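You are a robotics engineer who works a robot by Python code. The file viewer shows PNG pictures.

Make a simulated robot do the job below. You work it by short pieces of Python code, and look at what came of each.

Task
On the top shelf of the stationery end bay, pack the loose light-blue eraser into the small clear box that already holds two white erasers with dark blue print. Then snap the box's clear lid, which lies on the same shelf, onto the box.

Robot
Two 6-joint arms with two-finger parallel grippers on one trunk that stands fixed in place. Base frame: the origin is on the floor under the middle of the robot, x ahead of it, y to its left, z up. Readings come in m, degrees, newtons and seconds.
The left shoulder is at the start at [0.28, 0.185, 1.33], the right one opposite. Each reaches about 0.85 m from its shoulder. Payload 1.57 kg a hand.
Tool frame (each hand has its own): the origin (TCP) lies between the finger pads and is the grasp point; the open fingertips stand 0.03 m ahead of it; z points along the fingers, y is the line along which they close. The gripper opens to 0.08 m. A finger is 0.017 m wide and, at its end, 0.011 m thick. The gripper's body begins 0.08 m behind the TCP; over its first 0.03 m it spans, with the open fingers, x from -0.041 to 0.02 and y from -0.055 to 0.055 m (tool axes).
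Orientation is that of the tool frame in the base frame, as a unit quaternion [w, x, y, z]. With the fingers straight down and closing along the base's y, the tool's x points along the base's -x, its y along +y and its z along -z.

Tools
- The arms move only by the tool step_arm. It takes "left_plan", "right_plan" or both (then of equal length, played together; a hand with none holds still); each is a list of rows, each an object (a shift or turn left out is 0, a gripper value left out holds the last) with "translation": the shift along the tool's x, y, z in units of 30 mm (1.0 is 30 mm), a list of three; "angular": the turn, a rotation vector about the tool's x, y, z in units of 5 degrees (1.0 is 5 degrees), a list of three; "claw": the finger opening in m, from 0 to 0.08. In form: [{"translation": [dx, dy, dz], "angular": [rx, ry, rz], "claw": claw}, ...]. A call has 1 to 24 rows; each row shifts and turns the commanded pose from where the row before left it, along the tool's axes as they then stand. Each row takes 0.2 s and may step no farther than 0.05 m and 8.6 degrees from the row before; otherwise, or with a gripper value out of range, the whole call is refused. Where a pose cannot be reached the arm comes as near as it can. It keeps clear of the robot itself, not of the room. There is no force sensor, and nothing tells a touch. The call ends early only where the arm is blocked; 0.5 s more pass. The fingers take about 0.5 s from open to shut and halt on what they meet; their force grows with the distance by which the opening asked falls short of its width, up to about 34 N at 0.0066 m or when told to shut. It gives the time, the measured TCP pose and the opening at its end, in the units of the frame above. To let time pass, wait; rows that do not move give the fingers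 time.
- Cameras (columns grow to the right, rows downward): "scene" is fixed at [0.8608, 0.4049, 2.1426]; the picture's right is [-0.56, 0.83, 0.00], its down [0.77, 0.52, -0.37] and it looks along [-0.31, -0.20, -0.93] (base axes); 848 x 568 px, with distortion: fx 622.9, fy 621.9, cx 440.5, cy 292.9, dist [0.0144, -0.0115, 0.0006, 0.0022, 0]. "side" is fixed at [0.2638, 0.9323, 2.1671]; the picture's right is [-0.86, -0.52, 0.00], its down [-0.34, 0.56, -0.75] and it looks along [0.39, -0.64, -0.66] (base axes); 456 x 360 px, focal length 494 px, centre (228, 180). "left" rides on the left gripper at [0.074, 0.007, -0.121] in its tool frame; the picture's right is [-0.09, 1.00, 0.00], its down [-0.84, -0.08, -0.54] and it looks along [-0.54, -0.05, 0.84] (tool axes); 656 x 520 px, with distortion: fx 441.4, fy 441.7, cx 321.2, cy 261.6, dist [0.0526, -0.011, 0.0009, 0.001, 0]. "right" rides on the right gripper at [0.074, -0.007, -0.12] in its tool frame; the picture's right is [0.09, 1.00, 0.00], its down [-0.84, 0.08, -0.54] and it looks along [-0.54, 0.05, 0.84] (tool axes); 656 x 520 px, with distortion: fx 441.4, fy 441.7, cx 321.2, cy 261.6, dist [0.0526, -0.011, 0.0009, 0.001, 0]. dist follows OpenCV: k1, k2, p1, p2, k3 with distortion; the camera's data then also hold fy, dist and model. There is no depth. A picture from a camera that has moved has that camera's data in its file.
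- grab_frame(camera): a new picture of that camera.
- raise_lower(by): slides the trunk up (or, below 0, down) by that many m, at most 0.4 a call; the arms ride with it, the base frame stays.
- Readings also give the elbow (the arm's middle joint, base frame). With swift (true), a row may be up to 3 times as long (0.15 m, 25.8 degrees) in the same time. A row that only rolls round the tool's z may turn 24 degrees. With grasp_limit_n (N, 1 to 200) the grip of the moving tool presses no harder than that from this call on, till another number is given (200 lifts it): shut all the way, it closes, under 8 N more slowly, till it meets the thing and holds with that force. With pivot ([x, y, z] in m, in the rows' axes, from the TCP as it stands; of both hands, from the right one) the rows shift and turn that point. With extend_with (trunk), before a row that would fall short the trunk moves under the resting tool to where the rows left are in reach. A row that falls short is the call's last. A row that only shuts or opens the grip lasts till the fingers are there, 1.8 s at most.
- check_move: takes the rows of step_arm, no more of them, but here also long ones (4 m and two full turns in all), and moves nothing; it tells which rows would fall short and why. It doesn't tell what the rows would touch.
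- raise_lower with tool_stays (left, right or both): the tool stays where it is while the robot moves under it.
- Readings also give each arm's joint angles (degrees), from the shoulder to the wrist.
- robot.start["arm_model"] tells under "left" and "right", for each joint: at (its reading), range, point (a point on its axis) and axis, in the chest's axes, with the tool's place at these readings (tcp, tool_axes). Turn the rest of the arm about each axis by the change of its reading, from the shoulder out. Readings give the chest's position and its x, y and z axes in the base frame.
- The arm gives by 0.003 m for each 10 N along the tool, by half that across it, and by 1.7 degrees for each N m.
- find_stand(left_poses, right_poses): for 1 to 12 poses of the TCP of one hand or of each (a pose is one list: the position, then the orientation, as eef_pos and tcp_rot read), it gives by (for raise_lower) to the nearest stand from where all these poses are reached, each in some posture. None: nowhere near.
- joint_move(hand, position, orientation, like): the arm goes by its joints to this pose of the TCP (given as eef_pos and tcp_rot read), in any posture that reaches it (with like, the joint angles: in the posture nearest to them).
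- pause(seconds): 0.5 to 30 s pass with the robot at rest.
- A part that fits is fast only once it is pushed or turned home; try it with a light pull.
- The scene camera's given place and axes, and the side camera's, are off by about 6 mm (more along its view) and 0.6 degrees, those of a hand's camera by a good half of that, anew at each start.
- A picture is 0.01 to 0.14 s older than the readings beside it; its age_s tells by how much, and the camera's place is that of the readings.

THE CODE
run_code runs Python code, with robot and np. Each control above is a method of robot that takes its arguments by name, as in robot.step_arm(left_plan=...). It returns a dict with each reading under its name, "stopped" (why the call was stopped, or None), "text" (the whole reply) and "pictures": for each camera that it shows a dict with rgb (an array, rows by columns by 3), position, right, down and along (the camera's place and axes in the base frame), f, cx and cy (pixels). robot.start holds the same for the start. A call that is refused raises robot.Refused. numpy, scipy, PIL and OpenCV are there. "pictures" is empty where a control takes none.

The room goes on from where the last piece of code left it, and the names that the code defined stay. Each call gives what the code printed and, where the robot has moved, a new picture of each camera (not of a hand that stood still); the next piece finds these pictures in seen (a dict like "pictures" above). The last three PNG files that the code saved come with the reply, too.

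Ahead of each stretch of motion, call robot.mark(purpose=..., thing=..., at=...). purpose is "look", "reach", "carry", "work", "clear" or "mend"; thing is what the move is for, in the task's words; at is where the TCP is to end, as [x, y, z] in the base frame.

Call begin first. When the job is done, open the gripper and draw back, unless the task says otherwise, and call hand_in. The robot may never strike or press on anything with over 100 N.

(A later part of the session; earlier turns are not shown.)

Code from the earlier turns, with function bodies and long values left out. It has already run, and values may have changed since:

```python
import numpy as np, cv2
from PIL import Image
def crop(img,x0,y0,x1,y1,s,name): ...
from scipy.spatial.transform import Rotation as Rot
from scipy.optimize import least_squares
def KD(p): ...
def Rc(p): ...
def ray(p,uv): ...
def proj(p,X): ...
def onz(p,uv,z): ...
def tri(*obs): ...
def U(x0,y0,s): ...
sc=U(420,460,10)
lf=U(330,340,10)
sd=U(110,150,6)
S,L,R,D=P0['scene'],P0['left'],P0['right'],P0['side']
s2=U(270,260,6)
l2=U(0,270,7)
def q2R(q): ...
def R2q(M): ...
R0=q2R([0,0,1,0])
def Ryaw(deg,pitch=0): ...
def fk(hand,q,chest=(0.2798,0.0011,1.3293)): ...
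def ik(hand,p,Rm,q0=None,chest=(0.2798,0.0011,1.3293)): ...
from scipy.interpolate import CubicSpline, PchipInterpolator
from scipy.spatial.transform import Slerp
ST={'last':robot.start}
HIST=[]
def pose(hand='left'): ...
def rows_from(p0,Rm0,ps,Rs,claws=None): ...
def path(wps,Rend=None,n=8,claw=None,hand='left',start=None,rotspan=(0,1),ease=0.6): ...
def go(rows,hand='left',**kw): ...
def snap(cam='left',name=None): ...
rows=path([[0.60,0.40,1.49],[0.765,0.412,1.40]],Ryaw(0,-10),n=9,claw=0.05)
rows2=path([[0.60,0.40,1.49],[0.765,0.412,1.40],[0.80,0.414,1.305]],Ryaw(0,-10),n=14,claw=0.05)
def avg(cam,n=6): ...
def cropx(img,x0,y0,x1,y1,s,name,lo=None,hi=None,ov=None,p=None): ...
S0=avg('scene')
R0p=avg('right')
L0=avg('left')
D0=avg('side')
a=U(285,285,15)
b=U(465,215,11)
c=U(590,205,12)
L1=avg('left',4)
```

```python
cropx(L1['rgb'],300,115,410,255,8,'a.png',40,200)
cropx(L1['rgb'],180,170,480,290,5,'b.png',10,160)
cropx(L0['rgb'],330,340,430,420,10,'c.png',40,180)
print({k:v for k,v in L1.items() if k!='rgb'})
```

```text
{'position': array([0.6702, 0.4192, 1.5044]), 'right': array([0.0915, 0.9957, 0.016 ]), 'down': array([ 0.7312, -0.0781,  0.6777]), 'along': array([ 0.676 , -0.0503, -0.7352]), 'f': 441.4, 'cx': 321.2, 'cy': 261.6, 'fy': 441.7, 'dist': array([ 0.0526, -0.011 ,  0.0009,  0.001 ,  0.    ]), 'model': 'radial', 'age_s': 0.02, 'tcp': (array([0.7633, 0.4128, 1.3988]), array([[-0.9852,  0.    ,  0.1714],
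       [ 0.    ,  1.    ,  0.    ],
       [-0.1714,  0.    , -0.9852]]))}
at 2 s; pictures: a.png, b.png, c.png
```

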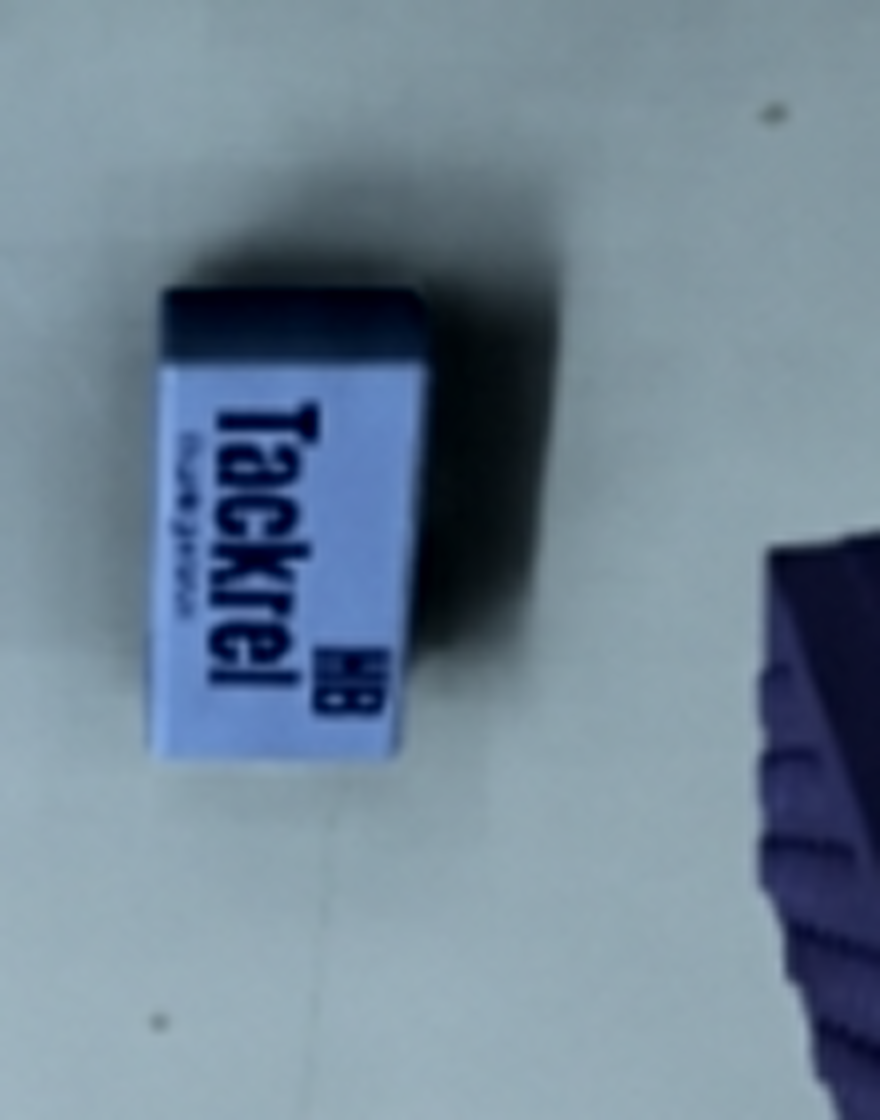

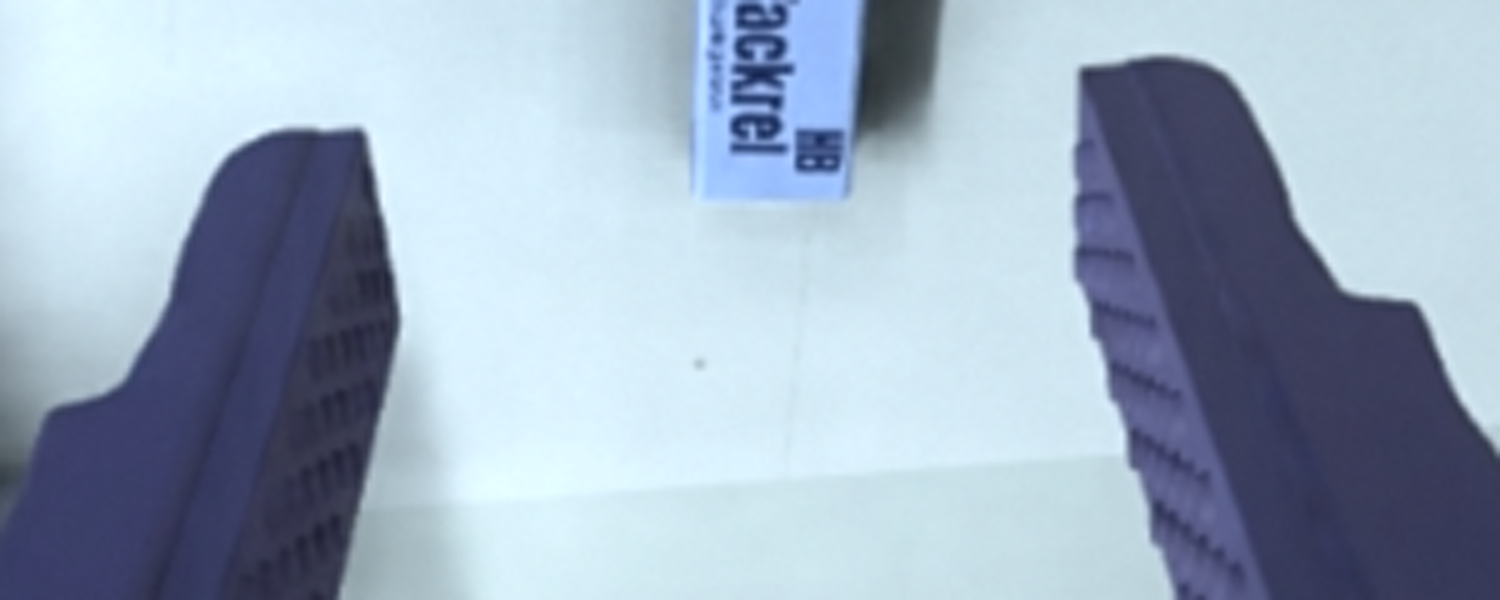

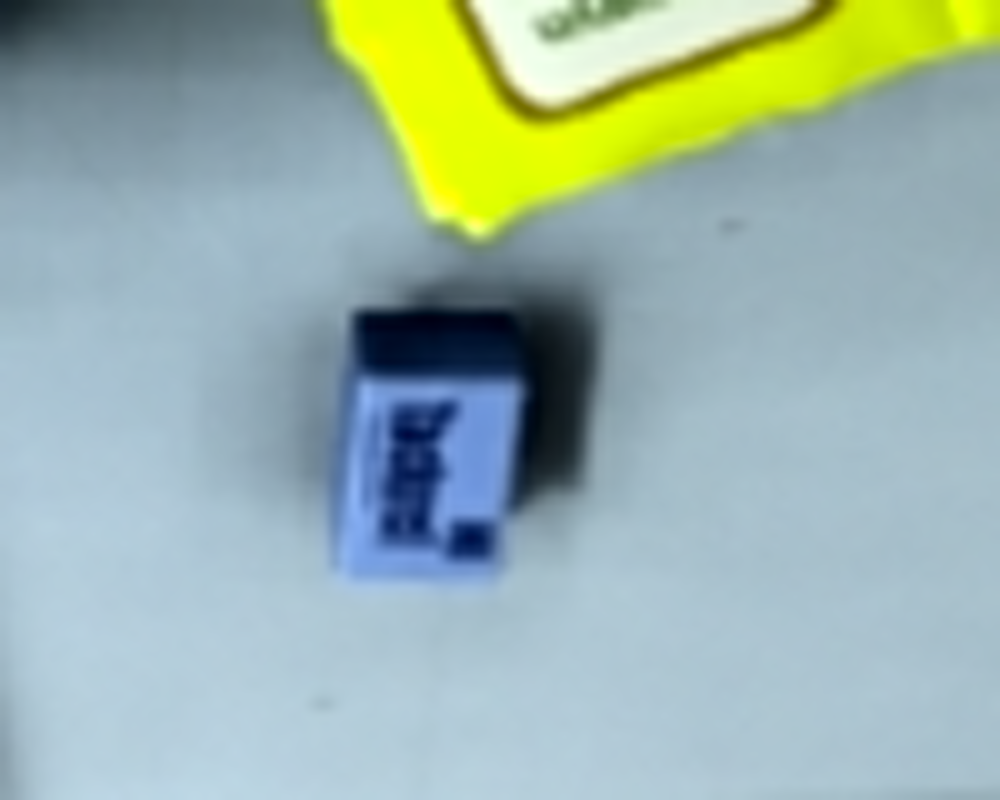

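```python
a=U(300,115,8); b=U(180,170,5)
pairs={'A':((358,378),(157,365)),'B':((526,378),(432,365)),'C':((502,581),(401,761)),'D':((340,579),(148,761)),'Ab':((353,311),(162,288)),'Bb':((517,311),(422,288)),'s1':((731,225),(773,113)),'s2':((322,704),(159,1022))}
for k,(u0,u1) in pairs.items(): print(k,tri((L0,lf(*u0)),(L1,a(*u1))))
p,Rm=L1['tcp']
def t2w(pc,X): p,Rm=pc['tcp']; return p+np.atleast_2d(X)@Rm.T
def w2t(pc,X): p,Rm=pc['tcp']; return (np.atleast_2d(X)-p)@Rm
print('cam in tool',w2t(L1,L1['position']),Rm.T@Rc(L1))
for nm,uv,y in (('L near',b(362,127),-0.02515),('R near',b(1080,68),0.02515),('L far',b(402,318),-0.02515),('R far',b(1075,275),0.02515)):
    o,d=ray(L1,uv); o=w2t(L1,o)[0]; d=Rm.T@d
    print(nm,'on z=.03',o+d*(0.03-o[2])/d[2],'on y',o+d*(y-o[1])/d[1])
```

```text
A (array([0.8013, 0.4093, 1.2747]), [0.00030255556849296086, 0.0003025555684928764])
B (array([0.8035, 0.4292, 1.2744]), [0.00036448646824911, 0.0003644864682491636])
C (array([0.8388, 0.4254, 1.2742]), [0.0002543145338580951, 0.0002543145338579293])
D (array([0.8366, 0.4055, 1.2743]), [7.611380617825507e-05, 7.611380617824941e-05])
Ab (array([0.8006, 0.4098, 1.2648]), [0.00043867006466734684, 0.0004386700646674914])
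Bb (array([0.8025, 0.4293, 1.2647]), [0.0002877903641305955, 0.0002877903641304698])
s1 (array([0.792 , 0.4551, 1.2633]), [0.00039284005664910006, 0.00039284005664916457])
s2 (array([0.8735, 0.4028, 1.2629]), [0.0003546273655444137, 0.0003546273655444882])
cam in tool [[ 0.0736  0.0064 -0.12  ]] [[-0.0929 -0.8365 -0.54  ]
 [ 0.9957 -0.0781 -0.0503]
 [-0.0001 -0.5423  0.8402]]
L near on z=.03 [ 0.0087 -0.0253  0.03  ] on y [ 0.0089 -0.0251  0.0295]
R near on z=.03 [0.0084 0.0273 0.03  ] on y [0.0151 0.0251 0.0145]
L far on z=.03 [-0.0075 -0.025   0.03  ] on y [-0.0077 -0.0251  0.0305]
R far on z=.03 [-0.0086  0.0269  0.03  ] on y [-0.0014  0.0251  0.017 ]
at 2 s; pictures: none, as the robot has not moved
```

```python
def tile(items,name,cols=3,s=10,h=20):
    # items: (img,(u,v),lo,hi)
    T=[]
    for img,(u,v),lo,hi in items:
        x0,y0=int(u)-h,int(v)-h
        pad=cv2.copyMakeBorder(np.array(img,np.float32),h,h,h,h,cv2.BORDER_REPLICATE)
        a=cv2.resize(pad[y0+h:y0+3*h,x0+h:x0+3*h],None,fx=s,fy=s,interpolation=cv2.INTER_CUBIC)
        a=np.ascontiguousarray(np.clip((a-lo)/(hi-lo)*255,0,255).astype(np.uint8))
        cv2.putText(a,f'{x0},{y0}',(3,14),cv2.FONT_HERSHEY_SIMPLEX,0.5,(255,0,0),1)
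        a[-1]=0;a[:,-1]=0
        T.append(a)
    while len(T)%cols: T.append(np.zeros_like(T[0]))
    Image.fromarray(np.vstack([np.hstack(T[i:i+cols]) for i in range(0,len(T),cols)])).save(name)
tile([(L0['rgb'],(210,210),10,130),(L0['rgb'],(445,192),10,130),(R0p['rgb'],(205,188),10,130),(L1['rgb'],(250,208),10,170),(L1['rgb'],(402,195),10,170),(R0p['rgb'],(430,205),10,130)],'a.png')
S1=avg('scene');D1=avg('side')
tile([(S0['rgb'],(272,150),10,130),(S0['rgb'],(218,120),10,130),(S0['rgb'],(652,236),10,130),(S0['rgb'],(582,198),10,130),(S1['rgb'],(516,474),10,200),(S1['rgb'],(472,442),10,200)],'b.png')
tile([(D0['rgb'],(276,266),10,160),(D0['rgb'],(298,232),10,160),(D0['rgb'],(315,118),10,160),(D1['rgb'],(144,248),10,200),(D1['rgb'],(162,230),10,200),(D1['rgb'],(138,266),10,200)],'c.png')
print(ST['last']['right_eef_pos'],ST['last']['right_tcp_rot'])
```

```text
[0.6036, -0.076, 1.4853] [0.0, 0.0, 1.0, 0.001]
at 2 s; pictures: a.png, b.png, c.png
```

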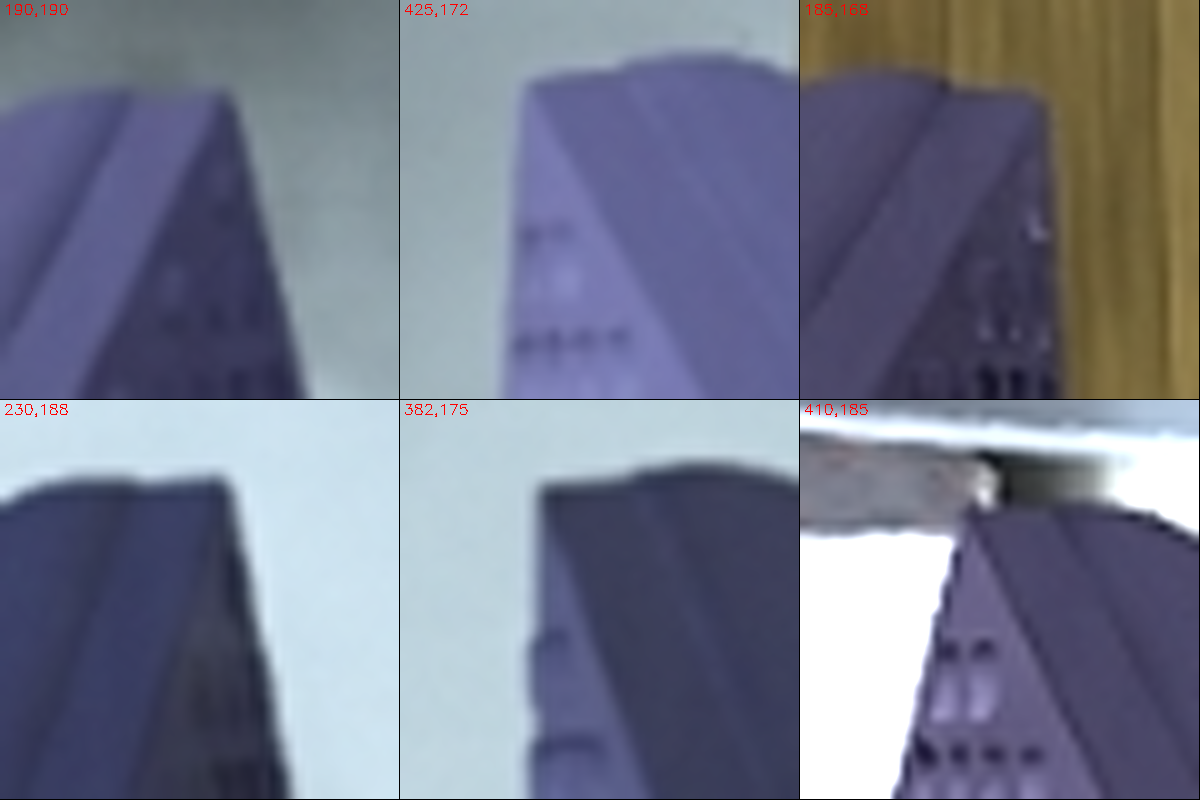

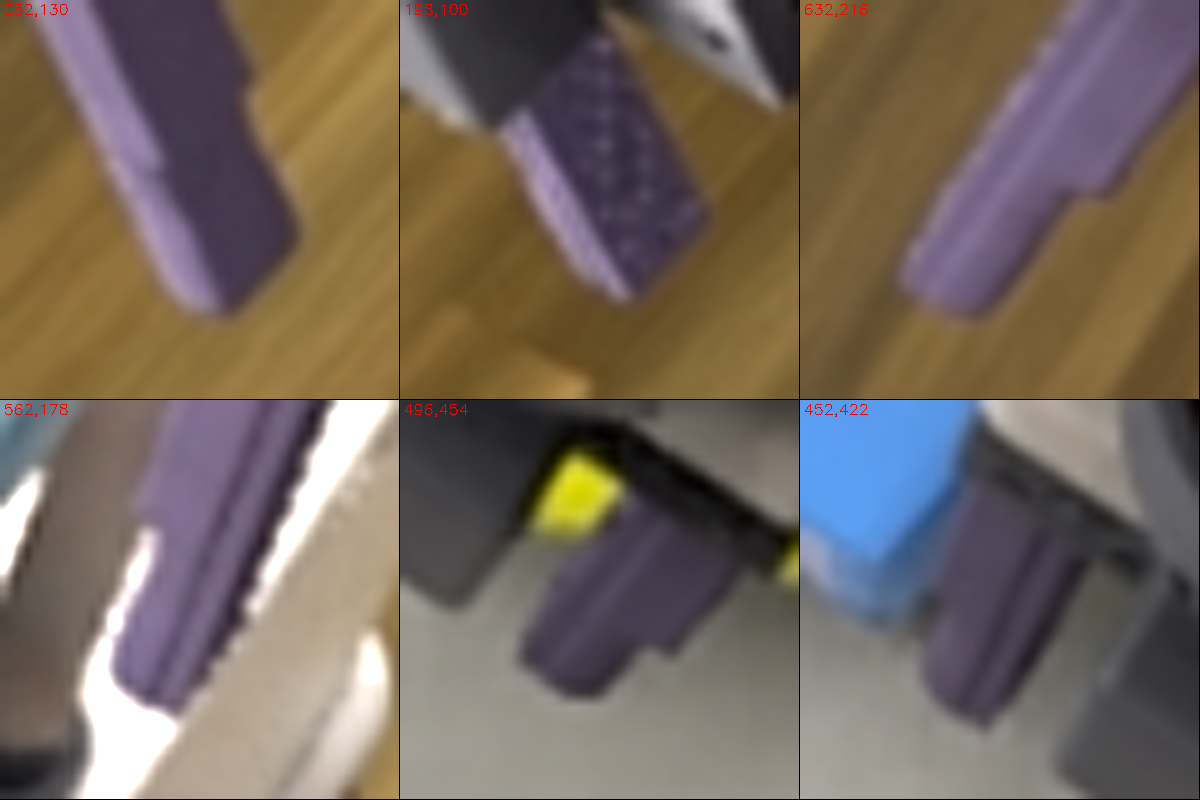

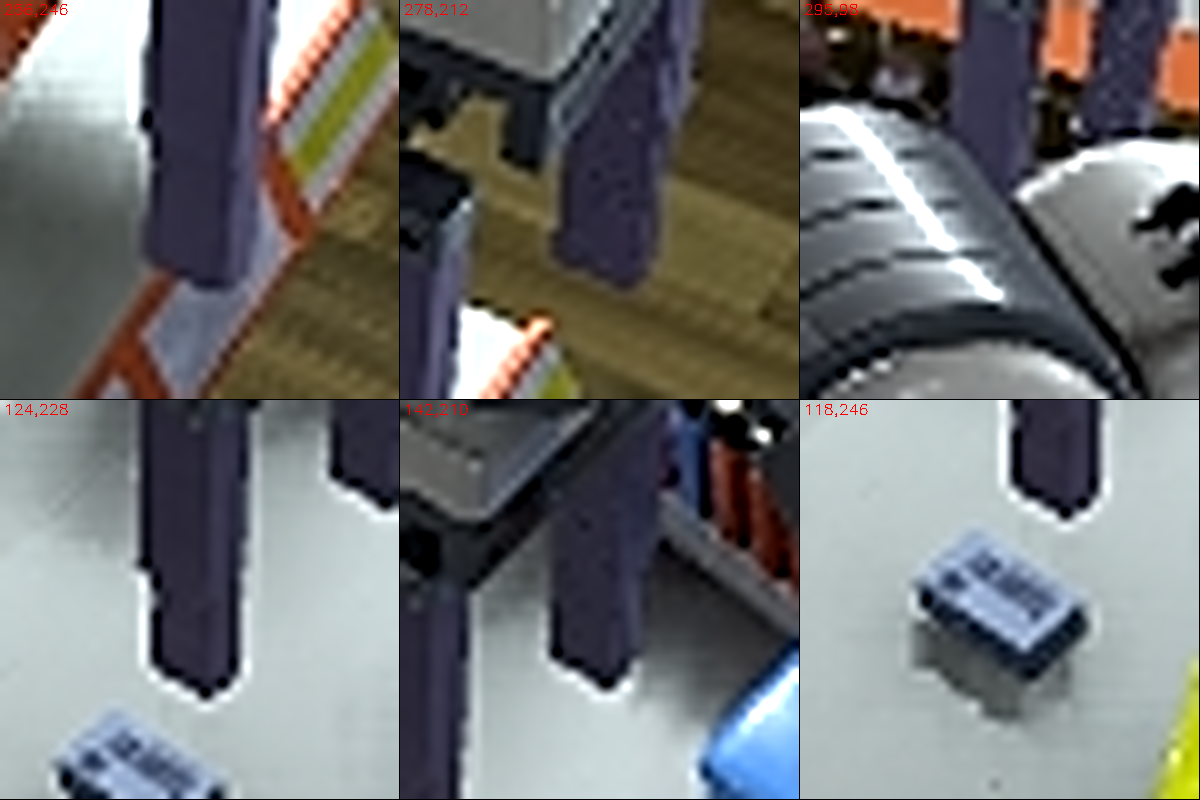

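```python
R0p['tcp']=(np.array(robot.start['right_eef_pos']),q2R(robot.start['right_tcp_rot']))
V={'S0':('scene',S0),'S1':('scene',S1),'D0':('side',D0),'D1':('side',D1),'L0':('left',L0),'L1':('left',L1),'R0':('right',R0p)}
CAMS=['scene','side','left','right']
CAL={c:np.zeros(6) for c in CAMS}
def cal(v,C=None):
    C=CAL if C is None else C
    cam,p=V[v]; Rm=Rc(p); d=C[cam]; q=dict(p)
    R2=Rm@Rot.from_rotvec(d[3:]).as_matrix()
    q['position']=np.array(p['position'])+Rm@d[:3]; q['right'],q['down'],q['along']=R2.T
    return q
tL0=L0['tcp'];tL1=L1['tcp'];tR=R0p['tcp']
# view, tcp, opening, side(y), near(+1)/far(-1), uv, sigma
FT=[('L0',tL0,.0801,-1,1,(212.3,198.5),.3),('L0',tL0,.0801,1,1,(437.2,179.5),.3),('L1',tL1,.0503,-1,1,(252.2,195.3),.3),('L1',tL1,.0503,1,1,(395.4,182.8),.3),
('R0',tR,.08,-1,1,(209.0,177.0),.5),('R0',tR,.08,1,1,(426.3,195.3),.5),
('S0',tR,.08,-1,-1,(221.0,129.8),.7),('S0',tR,.08,-1,1,(228.7,120.8),.7),('S0',tL0,.0801,1,-1,(641.3,243.7),.7),('S0',tL0,.0801,-1,-1,(579.3,209.3),.7),
('S1',tL1,.0503,1,-1,(507.0,479.5),.7),('S1',tL1,.0503,-1,-1,(470.0,454.7),.7),
('D0',tL0,.0801,-1,1,(300.7,240.8),.7),('D0',tL0,.0801,-1,-1,(292.8,237.3),.7),('D1',tL1,.0503,-1,1,(162.7,238.7),.7),('D1',tL1,.0503,-1,-1,(156.3,235.0),.7)]
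a=U(300,115,8); a15=U(285,285,15); b11=U(465,215,11); dd=U(118,246,10)
OB={}
for k,(u0,u1) in pairs.items(): OB[k]={'L0':lf(*u0),'L1':a(*u1)}
for k,u in zip('ABCD',[(527,290),(640,385),(472,603),(360,510)]): OB[k]['S0']=sc(*u)
for k,u in zip('ABCD',[(283,205),(228,250),(115,178),(175,130)]): OB[k]['D1']=dd(*u)
OB['s2']['S0']=sc(190,742);OB['s1']['S0']=sc(843,430);OB['s2']['D1']=dd(62,82);OB['s1']['D1']=dd(196,386)
OB['s3']={'S0':s2(648,447),'R0':U(590,205,12)(71,245)}
OB['w1']={'S0':a15(820,485),'R0':b11(698,297),'D0':sd(822,322)}
OB['w2']={'S0':a15(495,258),'R0':b11(180,238),'L0':l2(370,478)}
SH=['s1','s2','s3']
def BA(verbose=True):
    global CAL,PT,FG,ZS
    ks=list(OB); X0=np.array([tri(*[(cal(v),uv[:2]) for v,uv in OB[k].items()])[0] for k in ks])
    x0=np.r_[np.concatenate([CAL[c] for c in CAMS]),0.008,0.0008,0.03,1.27,X0.ravel()]
    def f(x,rep=False):
        C={c:x[6*i:6*i+6] for i,c in enumerate(CAMS)}; fa,fg,fz,zs=x[24:28]; X=x[28:].reshape(-1,3)
        Q={v:cal(v,C) for v in V}; res=[]
        for c in CAMS:
            s=1 if c in('scene','side') else 0.6
            res+= list(C[c][:3]/(np.array([.004,.004,.006])*s))+list(C[c][3:]/(np.radians(0.45)*s))
        res+=[(fa-0.008)/0.0005,(fg-0.0008)/0.001,(fz-0.03)/0.0005]
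        for v,(tp,tR_),w,sy,sx,uv,sg in FT:
            e=proj(Q[v],tp+tR_@np.array([sx*fa,sy*(w/2+fg),fz]))[0]-uv; res+=list(e/sg)
            if rep: print('ft',v,e.round(2))
        for v in V:
            ii=[i for i,k in enumerate(ks) if v in OB[k]]
            if not ii: continue
            e=proj(Q[v],X[ii])-np.array([OB[ks[i]][v][:2] for i in ii]); res+=list(e.ravel()/0.4)
            if rep: print(v,{ks[i]:tuple(float(t) for t in ee.round(1)) for i,ee in zip(ii,e)})
        res+=[(X[ks.index(k),2]-zs)/0.0003 for k in SH]
        return np.array(res)
    s=least_squares(f,x0,x_scale=0.001,loss='soft_l1',f_scale=2.0)
    x=s.x; CAL={c:x[6*i:6*i+6] for i,c in enumerate(CAMS)}; FG=x[24:27]; ZS=x[27]; PT=dict(zip(ks,x[28:].reshape(-1,3)))
    sd_=np.sqrt(np.diag(np.linalg.inv(s.jac.T@s.jac)))
    if verbose:
        f(x,True)
        for i,c in enumerate(CAMS): print(c,CAL[c][:3]*1000,np.degrees(CAL[c][3:]),'sd',(sd_[6*i:6*i+3]*1000).round(1),np.degrees(sd_[6*i+3:6*i+6]).round(2))
        for k in ks: print(k,PT[k])
    print('finger',FG,'shelf',ZS,'+-',sd_[27],'cost',s.cost)
BA()
```

```text
ft L0 [-2.92 -0.8 ]
ft L0 [-5.07 -0.74]
ft L1 [2.05 0.58]
ft L1 [1.52 1.06]
ft R0 [-0.1  -0.12]
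ft R0 [0.07 0.27]
ft S0 [ 0.16 -0.67]
ft S0 [ 0.31 -0.1 ]
ft S0 [-0.72  0.08]
ft S0 [-0.87  0.5 ]
ft S1 [0.88 0.24]
ft S1 [1.14 0.42]
ft D0 [0.53 0.18]
ft D0 [0.42 0.29]
ft D1 [-0.46  0.06]
ft D1 [-0.03  0.1 ]
S0 {'A': (-0.3, -0.0), 'B': (0.2, 0.1), 'C': (0.4, 0.2), 'D': (-0.4, -0.3), 's1': (0.2, 0.1), 's2': (-0.1, 0.0), 's3': (0.4, -0.2), 'w1': (-0.4, -0.1), 'w2': (-0.2, -0.0)}
D0 {'w1': (-0.4, 0.0)}
D1 {'A': (0.2, -0.7), 'B': (-0.3, 0.2), 'C': (-0.0, 0.1), 'D': (-0.0, -0.3), 's1': (-0.0, -0.1), 's2': (0.5, 0.5)}
L0 {'A': (0.1, -0.1), 'B': (0.0, 0.2), 'C': (-0.2, 0.1), 'D': (-0.2, -0.1), 'Ab': (0.2, -0.0), 'Bb': (-0.0, 0.0), 's1': (0.1, 0.0), 's2': (0.1, -0.1), 'w2': (0.1, 0.1)}
L1 {'A': (0.2, -0.1), 'B': (-0.2, -0.1), 'C': (-0.1, -0.0), 'D': (0.4, -0.0), 'Ab': (-0.1, 0.0), 'Bb': (0.0, -0.0), 's1': (-0.1, -0.0), 's2': (0.0, 0.2)}
R0 {'s3': (-0.1, 0.2), 'w1': (0.1, -0.2), 'w2': (0.0, -0.1)}
scene [ 1.8671  3.8053 -9.6848] [-0.5564 -0.3985  0.5362] sd [2.9 3.2 1.1] [0.22 0.2  0.08]
side [2.8158 0.8421 0.1843] [ 0.167  -0.1141  0.1272] sd [3.1 2.9 3.1] [0.16 0.17 0.15]
left [-1.6184 -0.1891  0.918 ] [-0.0716  0.0147 -0.1651] sd [0.5 0.6 1.1] [0.09 0.08 0.09]
right [ 0.0908  2.1695 -3.9007] [ 0.2323 -0.0158  0.0646] sd [0.6 0.7 1.3] [0.18 0.18 0.15]
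A [0.8016 0.408  1.2743]
B [0.8032 0.4277 1.2749]
C [0.8386 0.4239 1.2745]
D [0.8371 0.4041 1.2738]
Ab [0.8008 0.4084 1.2648]
Bb [0.8028 0.4277 1.2645]
s1 [0.7923 0.4536 1.2629]
s2 [0.8737 0.4015 1.263 ]
s3 [0.6919 0.1734 1.2629]
w1 [0.7052 0.1134 1.2777]
w2 [0.7036 0.0721 1.2777]
finger [0.0081 0.0009 0.0301] shelf 1.2629396123615564 +- 0.0013389696823988256 cost 94.00999073292687
at 2 s; pictures: none, as the robot has not moved
```

```python
for i in range(3):
    g=robot.grab_frame(camera='left'); print(g.keys() if i==0 else '',g.get('left_eef_pos'),g['pictures']['left']['position'],g.get('left_joint angles'))
print(ST['last']['text'])
print(ST['last']['pictures'].keys(), [ (k,v['position']) for k,v in ST['last']['pictures'].items()])
print(L0['position'],L['position'],R0p['position'],R['position'])
print(fk('left',ST['last']['left_joint angles'],(0.28,0,1.33))[:3,3], fk('left',robot.start['left_joint angles'],(0.28,0,1.33))[:3,3])
g=robot.grab_frame(camera='right');print(g['pictures']['right']['position'],g['text'])
```

```text
dict_keys(['stopped', 'text', 'taken', 'pictures']) None [0.6702 0.4192 1.5044] None
 None [0.6702 0.4192 1.5044] None
 None [0.6702 0.4192 1.5044] None
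time: 2.5
left_eef_pos: [0.7633, 0.4128, 1.3988]
left_tcp_rot: [0.086, 0.0, 0.996, 0.0]
left_gripper_width: 0.0503
left_joint angles: [27.0, 32.8, 0.0, 57.6, 4.5, 80.8, -27.4]
left_elbow: [0.4639, 0.2772, 1.5863]
right_eef_pos: [0.6036, -0.076, 1.4853]
right_tcp_rot: [0.0, 0.0, 1.0, 0.001]
right_gripper_width: 0.08
right_joint angles: [-18.7, 3.2, 0.0, 83.0, 0.0, 93.8, 18.7]
right_elbow: [0.3314, -0.1657, 1.6567]
left joints allow a turn about the tool's z of: [140.0, -200.0]
trunk travel left (down, up): [-0.925, 0.065]
chest position: [0.2797, 0.0011, 1.3293]
chest axes: [[1.0, 0.0, 0.0], [0.0, 1.0, 0.0], [0.0, 0.0, 1.0]]
dict_keys([]) []
[0.3979 0.3932 1.6424] [0.3979 0.3932 1.6424] [ 0.5303 -0.0811  1.6059] [ 0.5303 -0.0811  1.6059]
[0.7635 0.4118 1.399 ] [0.4711 0.3864 1.5212]
[ 0.5303 -0.0811  1.6058] taken
at 2 s; pictures: none, as the robot has not moved
```

```python
CT={'left':(np.array([0.0735,0.007,-0.1207]),L1['tcp'][1].T@Rc(L1)),'right':(np.array([0.0738,-0.006,-0.1202]),R0p['tcp'][1].T@Rc(R0p))}
POSE={}
def addpose(name,hand,r,pic):
    p=np.array(r[hand+'_eef_pos']);Rm=Rc(pic)@CT[hand][1].T
    pc=np.array(pic['position'])-Rm@CT[hand][0]
    pj=fk(hand,r[hand+'_joint angles'],(0.28,0,r['chest position'][2]+0.0007))[:3,3]
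    POSE[name]=((p+pc+pj)/3,Rm); DP[name]=np.zeros(6)
    print(name,'read',p,'cam',pc,'fk',pj,'dR',np.degrees(Rot.from_matrix(Rm@q2R(r[hand+'_tcp_rot']).T).as_rotvec()))
DP={}
addpose('L0','left',robot.start,L0);addpose('L1','left',ST['last'],L1);addpose('R0','right',robot.start,R0p)
def tool(name,Dp=None):
    d=(DP if Dp is None else Dp)[name]; p,Rm=POSE[name]; return p+d[:3],Rot.from_rotvec(d[3:]).as_matrix()@Rm
def cal(v,C=None,Dp=None):
    C=CAL if C is None else C
    cam,p=V[v]; d=C[cam]; q=dict(p)
    if cam in CT:
        tp,tR_=tool(v,Dp); pos=tp+tR_@CT[cam][0]; Rm=tR_@CT[cam][1]; q['tcp']=(tp,tR_)
    else: pos=np.array(p['position']);Rm=Rc(p)
    R2=Rm@Rot.from_rotvec(d[3:]).as_matrix()
    q['position']=pos+Rm@d[:3]; q['right'],q['down'],q['along']=R2.T
    return q
FT=[(v,{id(tL0):'L0',id(tL1):'L1',id(tR):'R0'}[id(t)],w,sy,sx,uv,sg) for v,t,w,sy,sx,uv,sg in FT]
def BA(verbose=True):
    global CAL,PT,FG,ZS,DP
    ks=list(OB); ps=list(POSE); X0=np.array([tri(*[(cal(v),uv[:2]) for v,uv in OB[k].items()])[0] for k in ks]); n0=28+6*len(ps)
    x0=np.r_[np.concatenate([CAL[c] for c in CAMS]),0.008,0.0008,0.03,1.265,np.concatenate([DP[k] for k in ps]),X0.ravel()]
    def f(x,rep=False):
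        C={c:x[6*i:6*i+6] for i,c in enumerate(CAMS)}; fa,fg,fz,zs=x[24:28]; X=x[n0:].reshape(-1,3)
        Dp={k:x[28+6*i:34+6*i] for i,k in enumerate(ps)}
        Q={v:cal(v,C,Dp) for v in V}; res=[]
        for c in CAMS:
            s=1 if c in('scene','side') else 0.6
            res+= list(C[c][:3]/(np.array([.004,.004,.006])*s))+list(C[c][3:]/(np.radians(0.45)*s))
        for k in ps: res+=list(Dp[k][:3]/0.0005)+list(Dp[k][3:]/np.radians(0.06))
        res+=[(fa-0.008)/0.0005,(fg-0.0008)/0.001,(fz-0.03)/0.0005]
        for v,t,w,sy,sx,uv,sg in FT:
            tp,tR_=tool(t,Dp)
            e=proj(Q[v],tp+tR_@np.array([sx*fa,sy*(w/2+fg),fz]))[0]-uv; res+=list(e/sg)
            if rep: print('ft',v,e.round(2),end=' ')
        for v in V:
            ii=[i for i,k in enumerate(ks) if v in OB[k]]
            if not ii: continue
            e=proj(Q[v],X[ii])-np.array([OB[ks[i]][v][:2] for i in ii]); res+=list(e.ravel()/0.4)
            if rep: print('\n',v,{ks[i]:tuple(float(t) for t in ee.round(1)) for i,ee in zip(ii,e)},end='')
        res+=[(X[ks.index(k),2]-zs)/0.0003 for k in SH]
        return np.array(res)
    s=least_squares(f,x0,x_scale=0.001,loss='soft_l1',f_scale=2.0,max_nfev=30)
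    x=s.x; CAL={c:x[6*i:6*i+6] for i,c in enumerate(CAMS)}; FG=x[24:27]; ZS=x[27]; PT=dict(zip(ks,x[n0:].reshape(-1,3))); DP={k:x[28+6*i:34+6*i] for i,k in enumerate(ps)}
    sd_=np.sqrt(np.diag(np.linalg.inv(s.jac.T@s.jac)))
    if verbose:
        f(x,True);print()
        for i,c in enumerate(CAMS): print(c,CAL[c][:3]*1000,np.degrees(CAL[c][3:]),'sd',(sd_[6*i:6*i+3]*1000).round(1),np.degrees(sd_[6*i+3:6*i+6]).round(2))
        for k in ps: print(k,tool(k)[0],DP[k][:3]*1000,np.degrees(DP[k][3:]))
        for k in ks: print(k,PT[k])
    print('finger',FG,'shelf',ZS,'+-',sd_[27],'cost',s.cost)
BA()
```

```text
L0 read [0.4714 0.3851 1.5208] cam [0.4714 0.3865 1.5217] fk [0.4711 0.3864 1.5212] dR [0.1308 0.0197 0.0169]
L1 read [0.7633 0.4128 1.3988] cam [0.7633 0.4122 1.3981] fk [0.7635 0.4118 1.399 ] dR [-0. -0.  0.]
R0 read [ 0.6036 -0.076   1.4854] cam [ 0.6041 -0.0749  1.4857] fk [ 0.6041 -0.0753  1.486 ] dR [ 0. -0. -0.]
ft L0 [-0.08 -0.03] ft L0 [ 0.03 -0.11] ft L1 [ 0.09 -0.11] ft L1 [-0.08  0.27] ft R0 [-0.1 -0.1] ft R0 [0.1  0.27] ft S0 [-0.09 -0.33] ft S0 [0.18 0.09] ft S0 [0.08 0.08] ft S0 [-0.4   0.52] ft S1 [ 0.31 -0.02] ft S1 [0.41 0.11] ft D0 [0.53 0.23] ft D0 [0.27 0.29] ft D1 [-0.18  0.02] ft D1 [ 0.15 -0.  ] 
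 S0 {'A': (-0.3, -0.0), 'B': (0.2, 0.0), 'C': (0.4, 0.2), 'D': (-0.4, -0.3), 's1': (0.1, 0.1), 's2': (-0.1, 0.1), 's3': (0.5, -0.2), 'w1': (-0.4, -0.1), 'w2': (-0.1, 0.1)}
 D0 {'w1': (-0.4, -0.0)}
 D1 {'A': (0.1, -0.7), 'B': (-0.4, 0.2), 'C': (-0.1, 0.1), 'D': (-0.0, -0.3), 's1': (-0.0, -0.1), 's2': (0.5, 0.6)}
 L0 {'A': (0.1, -0.1), 'B': (0.0, 0.2), 'C': (-0.1, 0.1), 'D': (-0.2, -0.1), 'Ab': (0.2, -0.1), 'Bb': (-0.0, 0.0), 's1': (0.1, 0.0), 's2': (0.1, -0.1), 'w2': (-0.0, 0.1)}
 L1 {'A': (0.2, -0.1), 'B': (-0.2, -0.1), 'C': (-0.1, 0.0), 'D': (0.4, -0.0), 'Ab': (-0.1, 0.0), 'Bb': (0.0, -0.0), 's1': (-0.1, -0.0), 's2': (-0.0, 0.2)}
 R0 {'s3': (-0.1, 0.2), 'w1': (0.1, -0.2), 'w2': (0.1, -0.2)}
scene [ 0.9604  4.4295 -9.7331] [-0.5202 -0.3153  0.5748] sd [2.9 3.3 1.4] [0.23 0.2  0.09]
side [2.8055 0.924  0.7293] [ 0.17   -0.1139  0.1942] sd [3.2 3.  3.3] [0.16 0.17 0.17]
left [-1.8838 -0.6801  1.0851] [-0.1613  0.1084 -0.1219] sd [0.4 0.6 0.8] [0.13 0.11 0.08]
right [ 1.1956  2.788  -4.3325] [ 0.2274 -0.0189  0.0709] sd [0.6 0.7 0.9] [0.2  0.19 0.15]
L0 [0.4714 0.3861 1.5215] [0.1085 0.0755 0.3146] [-0.0038 -0.0084  0.0131]
L1 [0.7634 0.4121 1.3985] [ 0.0347 -0.1686 -0.0971] [-0.0011 -0.0018  0.0061]
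R0 [ 0.6038 -0.0753  1.4855] [-0.1608  0.0532 -0.2211] [-0.0052  0.0153  0.0055]
A [0.8017 0.4081 1.2749]
B [0.8033 0.4277 1.2754]
C [0.8386 0.424  1.2751]
D [0.8371 0.4043 1.2744]
Ab [0.8009 0.4085 1.2652]
Bb [0.8029 0.4278 1.265 ]
s1 [0.7924 0.4537 1.2635]
s2 [0.8737 0.4017 1.2636]
s3 [0.6917 0.1739 1.2635]
w1 [0.7049 0.1139 1.2782]
w2 [0.7034 0.0728 1.278 ]
finger [0.0082 0.001  0.0301] shelf 1.2635274593359784 +- 0.0013723880943822427 cost 18.666305232074183
at 2 s; pictures: none, as the robot has not moved
```

```python
cS,cR,cL,cD=cal('S0'),cal('R0'),cal('L0'),cal('D0')
b=b11;a=a15;c=U(590,205,12)
print('box bottom',onz(cR,b(80,100),ZS),onz(cR,b(750,178),ZS),onz(cL,l2(360,400),ZS))
print('rim near+y',tri((cS,a(880,420)),(cR,b(930,385))))
print('rim near-y',tri((cS,a(432,108)),(cL,l2(243,550))))
print('lid bottom',onz(cR,c(572,163),ZS),onz(cR,c(228,785),ZS))
for zz in (0.006,0.008,0.01): print(zz,'lid top',onz(cR,c(632,218),ZS+zz),onz(cR,c(288,843),ZS+zz))
print('rim scene',[onz(cS,a(*u),1.299) for u in [(432,108),(880,420),(100,492),(545,815)]])
def rect(cx,cy,z,lx,ly,yaw,r=0.0):
    pts=[]
    for (sx,sy),a0 in zip([(1,1),(-1,1),(-1,-1),(1,-1)],[0,90,180,270]):
        for t in np.radians(np.linspace(a0,a0+90,5)):
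            pts.append([sx*(lx/2-r)+r*np.cos(t),sy*(ly/2-r)+r*np.sin(t),0])
    return np.array(pts)@Rot.from_euler('z',yaw,degrees=True).as_matrix().T+[cx,cy,z]
def boxov(cx,cy,z0,z1,lx,ly,yaw,r=0.003): return [(rect(cx,cy,z0,lx,ly,yaw,r),(0,255,0)),(rect(cx,cy,z1,lx,ly,yaw,r),(255,0,0))]
ov=boxov(0.7235,0.0925,ZS,1.299,0.048,0.053,-2.3)
cropx(S0['rgb'],285,285,355,350,12,'a.png',60,200,ov,cS)
cropx(R0p['rgb'],465,215,560,305,9,'b.png',40,170,ov,cR)
cropx(L0['rgb'],20,310,110,395,9,'c.png',40,200,ov,cL)
```

```text
box bottom [0.6995 0.068  1.2635] [0.7018 0.1228 1.2635] [0.6995 0.0653 1.2635]
rim near+y (array([0.7002, 0.1218, 1.2981]), [0.00037458173206539986, 0.0003745817320654044])
rim near-y (array([0.6981, 0.0663, 1.2982]), [0.0003855005057823604, 0.00038550050578253786])
lid bottom [0.6821 0.2057 1.2635] [0.7359 0.2052 1.2635]
0.006 lid top [0.6833 0.2068 1.2695] [0.737  0.207  1.2695]
0.008 lid top [0.6824 0.2051 1.2715] [0.7358 0.2053 1.2715]
0.01 lid top [0.6815 0.2034 1.2735] [0.7346 0.2036 1.2735]
rim scene [array([0.6981, 0.0662, 1.299 ]), array([0.7001, 0.1223, 1.299 ]), array([0.7472, 0.0637, 1.299 ]), array([0.7495, 0.1194, 1.299 ])]
at 2 s; pictures: a.png, b.png, c.png
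```

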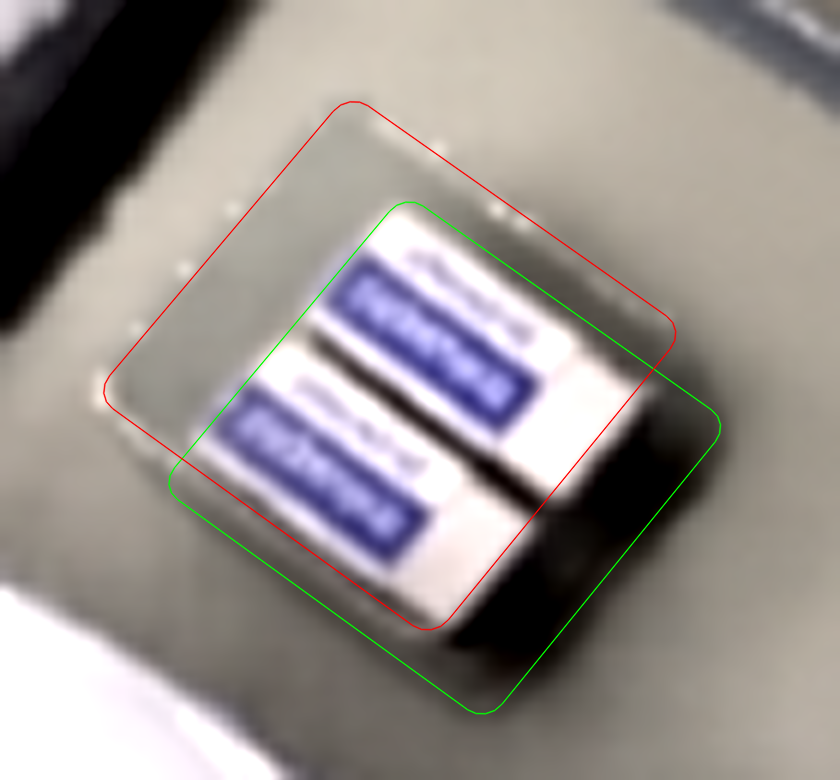

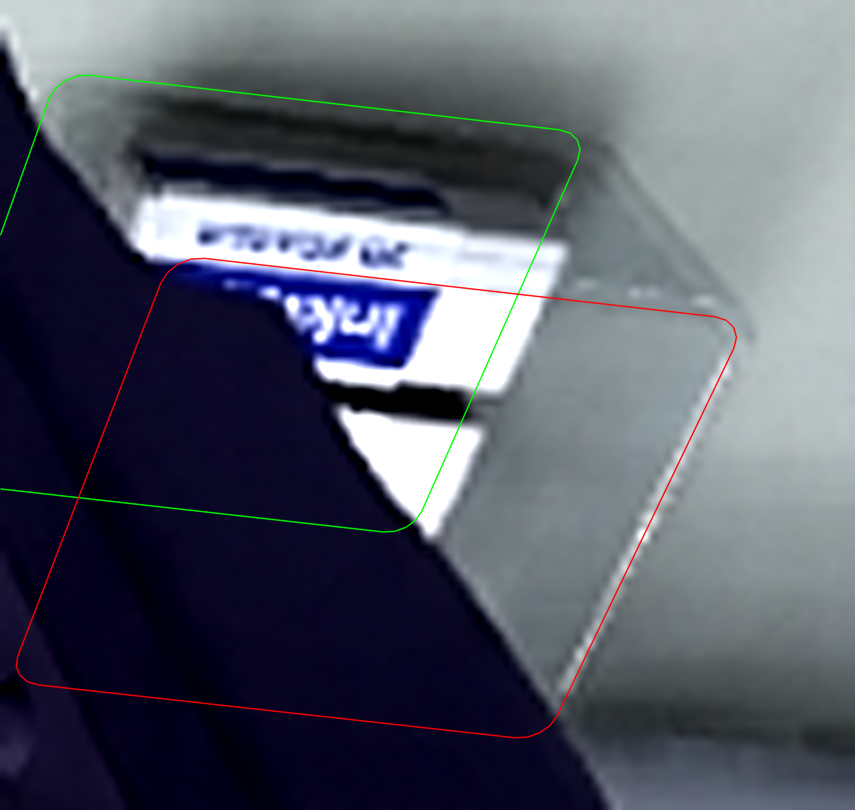

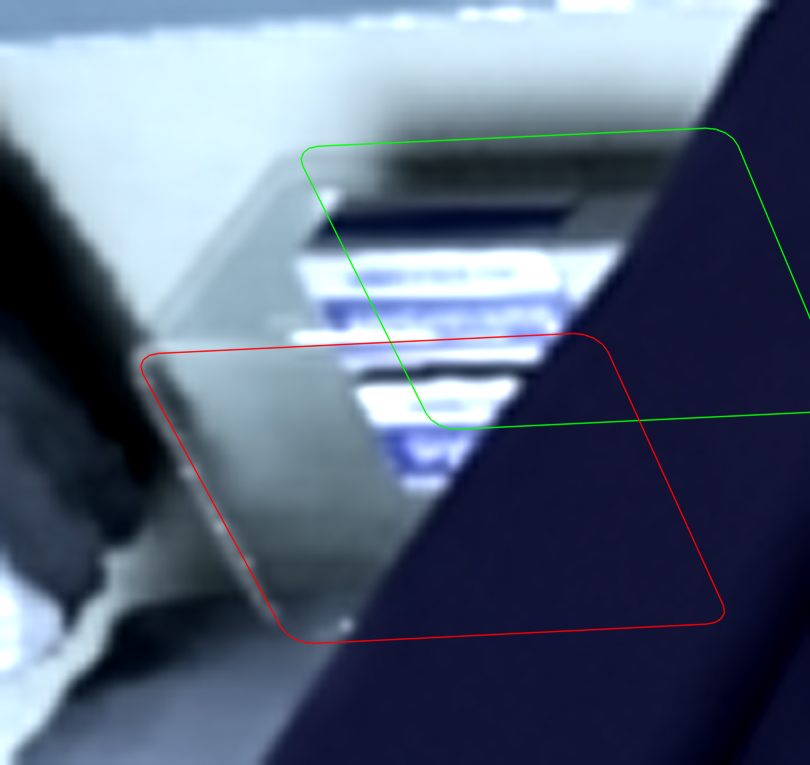

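```python
cL1=cal('L1')
for nm,uv in (('step in',U(180,170,5)(1340,292)),('step out',U(180,170,5)(1418,302)),('outer',U(180,170,5)(1240,95))):
    o,d=ray(cL1,uv); o=w2t(cL1,o)[0]; d=cL1['tcp'][1].T@d
    for xx in (0.0085,0.0,-0.0085): print(nm,xx,o+d*(xx-o[0])/d[0])
Rg=Ryaw(-6.1,-10)
tip=np.array([0.8202,0.416,ZS+0.004]); Pg=tip-0.03*Rg[:,2]; print(Pg)
pre=Pg-0.028*Rg[:,2]
rows=path([[0.800,0.416,1.355],pre],Rg,n=5,claw=0.04,start=tool('L1'))
print(robot.check_move(left_plan=rows)['text'])
robot.mark(purpose='reach',thing='light-blue eraser',at=[float(v) for v in Pg])
r=go(rows); L2=avg('left',4); addpose('L2','left',r,L2); V['L2']=('left',L2); print(pre)
cropx(L2['rgb'],240,130,420,300,6,'a.png',20,200)
```

```text
step in 0.0085 [ 0.0085  0.0362 -0.0058]
step in 0.0 [0.     0.0402 0.009 ]
step in -0.0085 [-0.0085  0.0443  0.0238]
step out 0.0085 [ 0.0085  0.0401 -0.0077]
step out 0.0 [0.     0.0447 0.0069]
step out -0.0085 [-0.0085  0.0493  0.0215]
outer 0.0085 [0.0085 0.0361 0.0224]
outer 0.0 [0.     0.0401 0.0409]
outer -0.0085 [-0.0085  0.0441  0.0594]
[0.815  0.4166 1.2971]
every row is in reach
t 3.9 stopped None p [0.8122 0.4159 1.3264] ypr [-6.22 -9.76  0.07] w 0.0404 chest [0.2798, 0.0012, 1.3293] [25.5, 44.1, 0.0, 51.6, 5.2, 76.0, -32.5]
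L2 read [0.8122 0.4159 1.3264] cam [0.8127 0.4163 1.3258] fk [0.8121 0.4169 1.3261] dR [-0.0302 -0.1513  0.1034]
[0.8102 0.4171 1.3246]
at 4 s; pictures: scene, left, side, a.png
```

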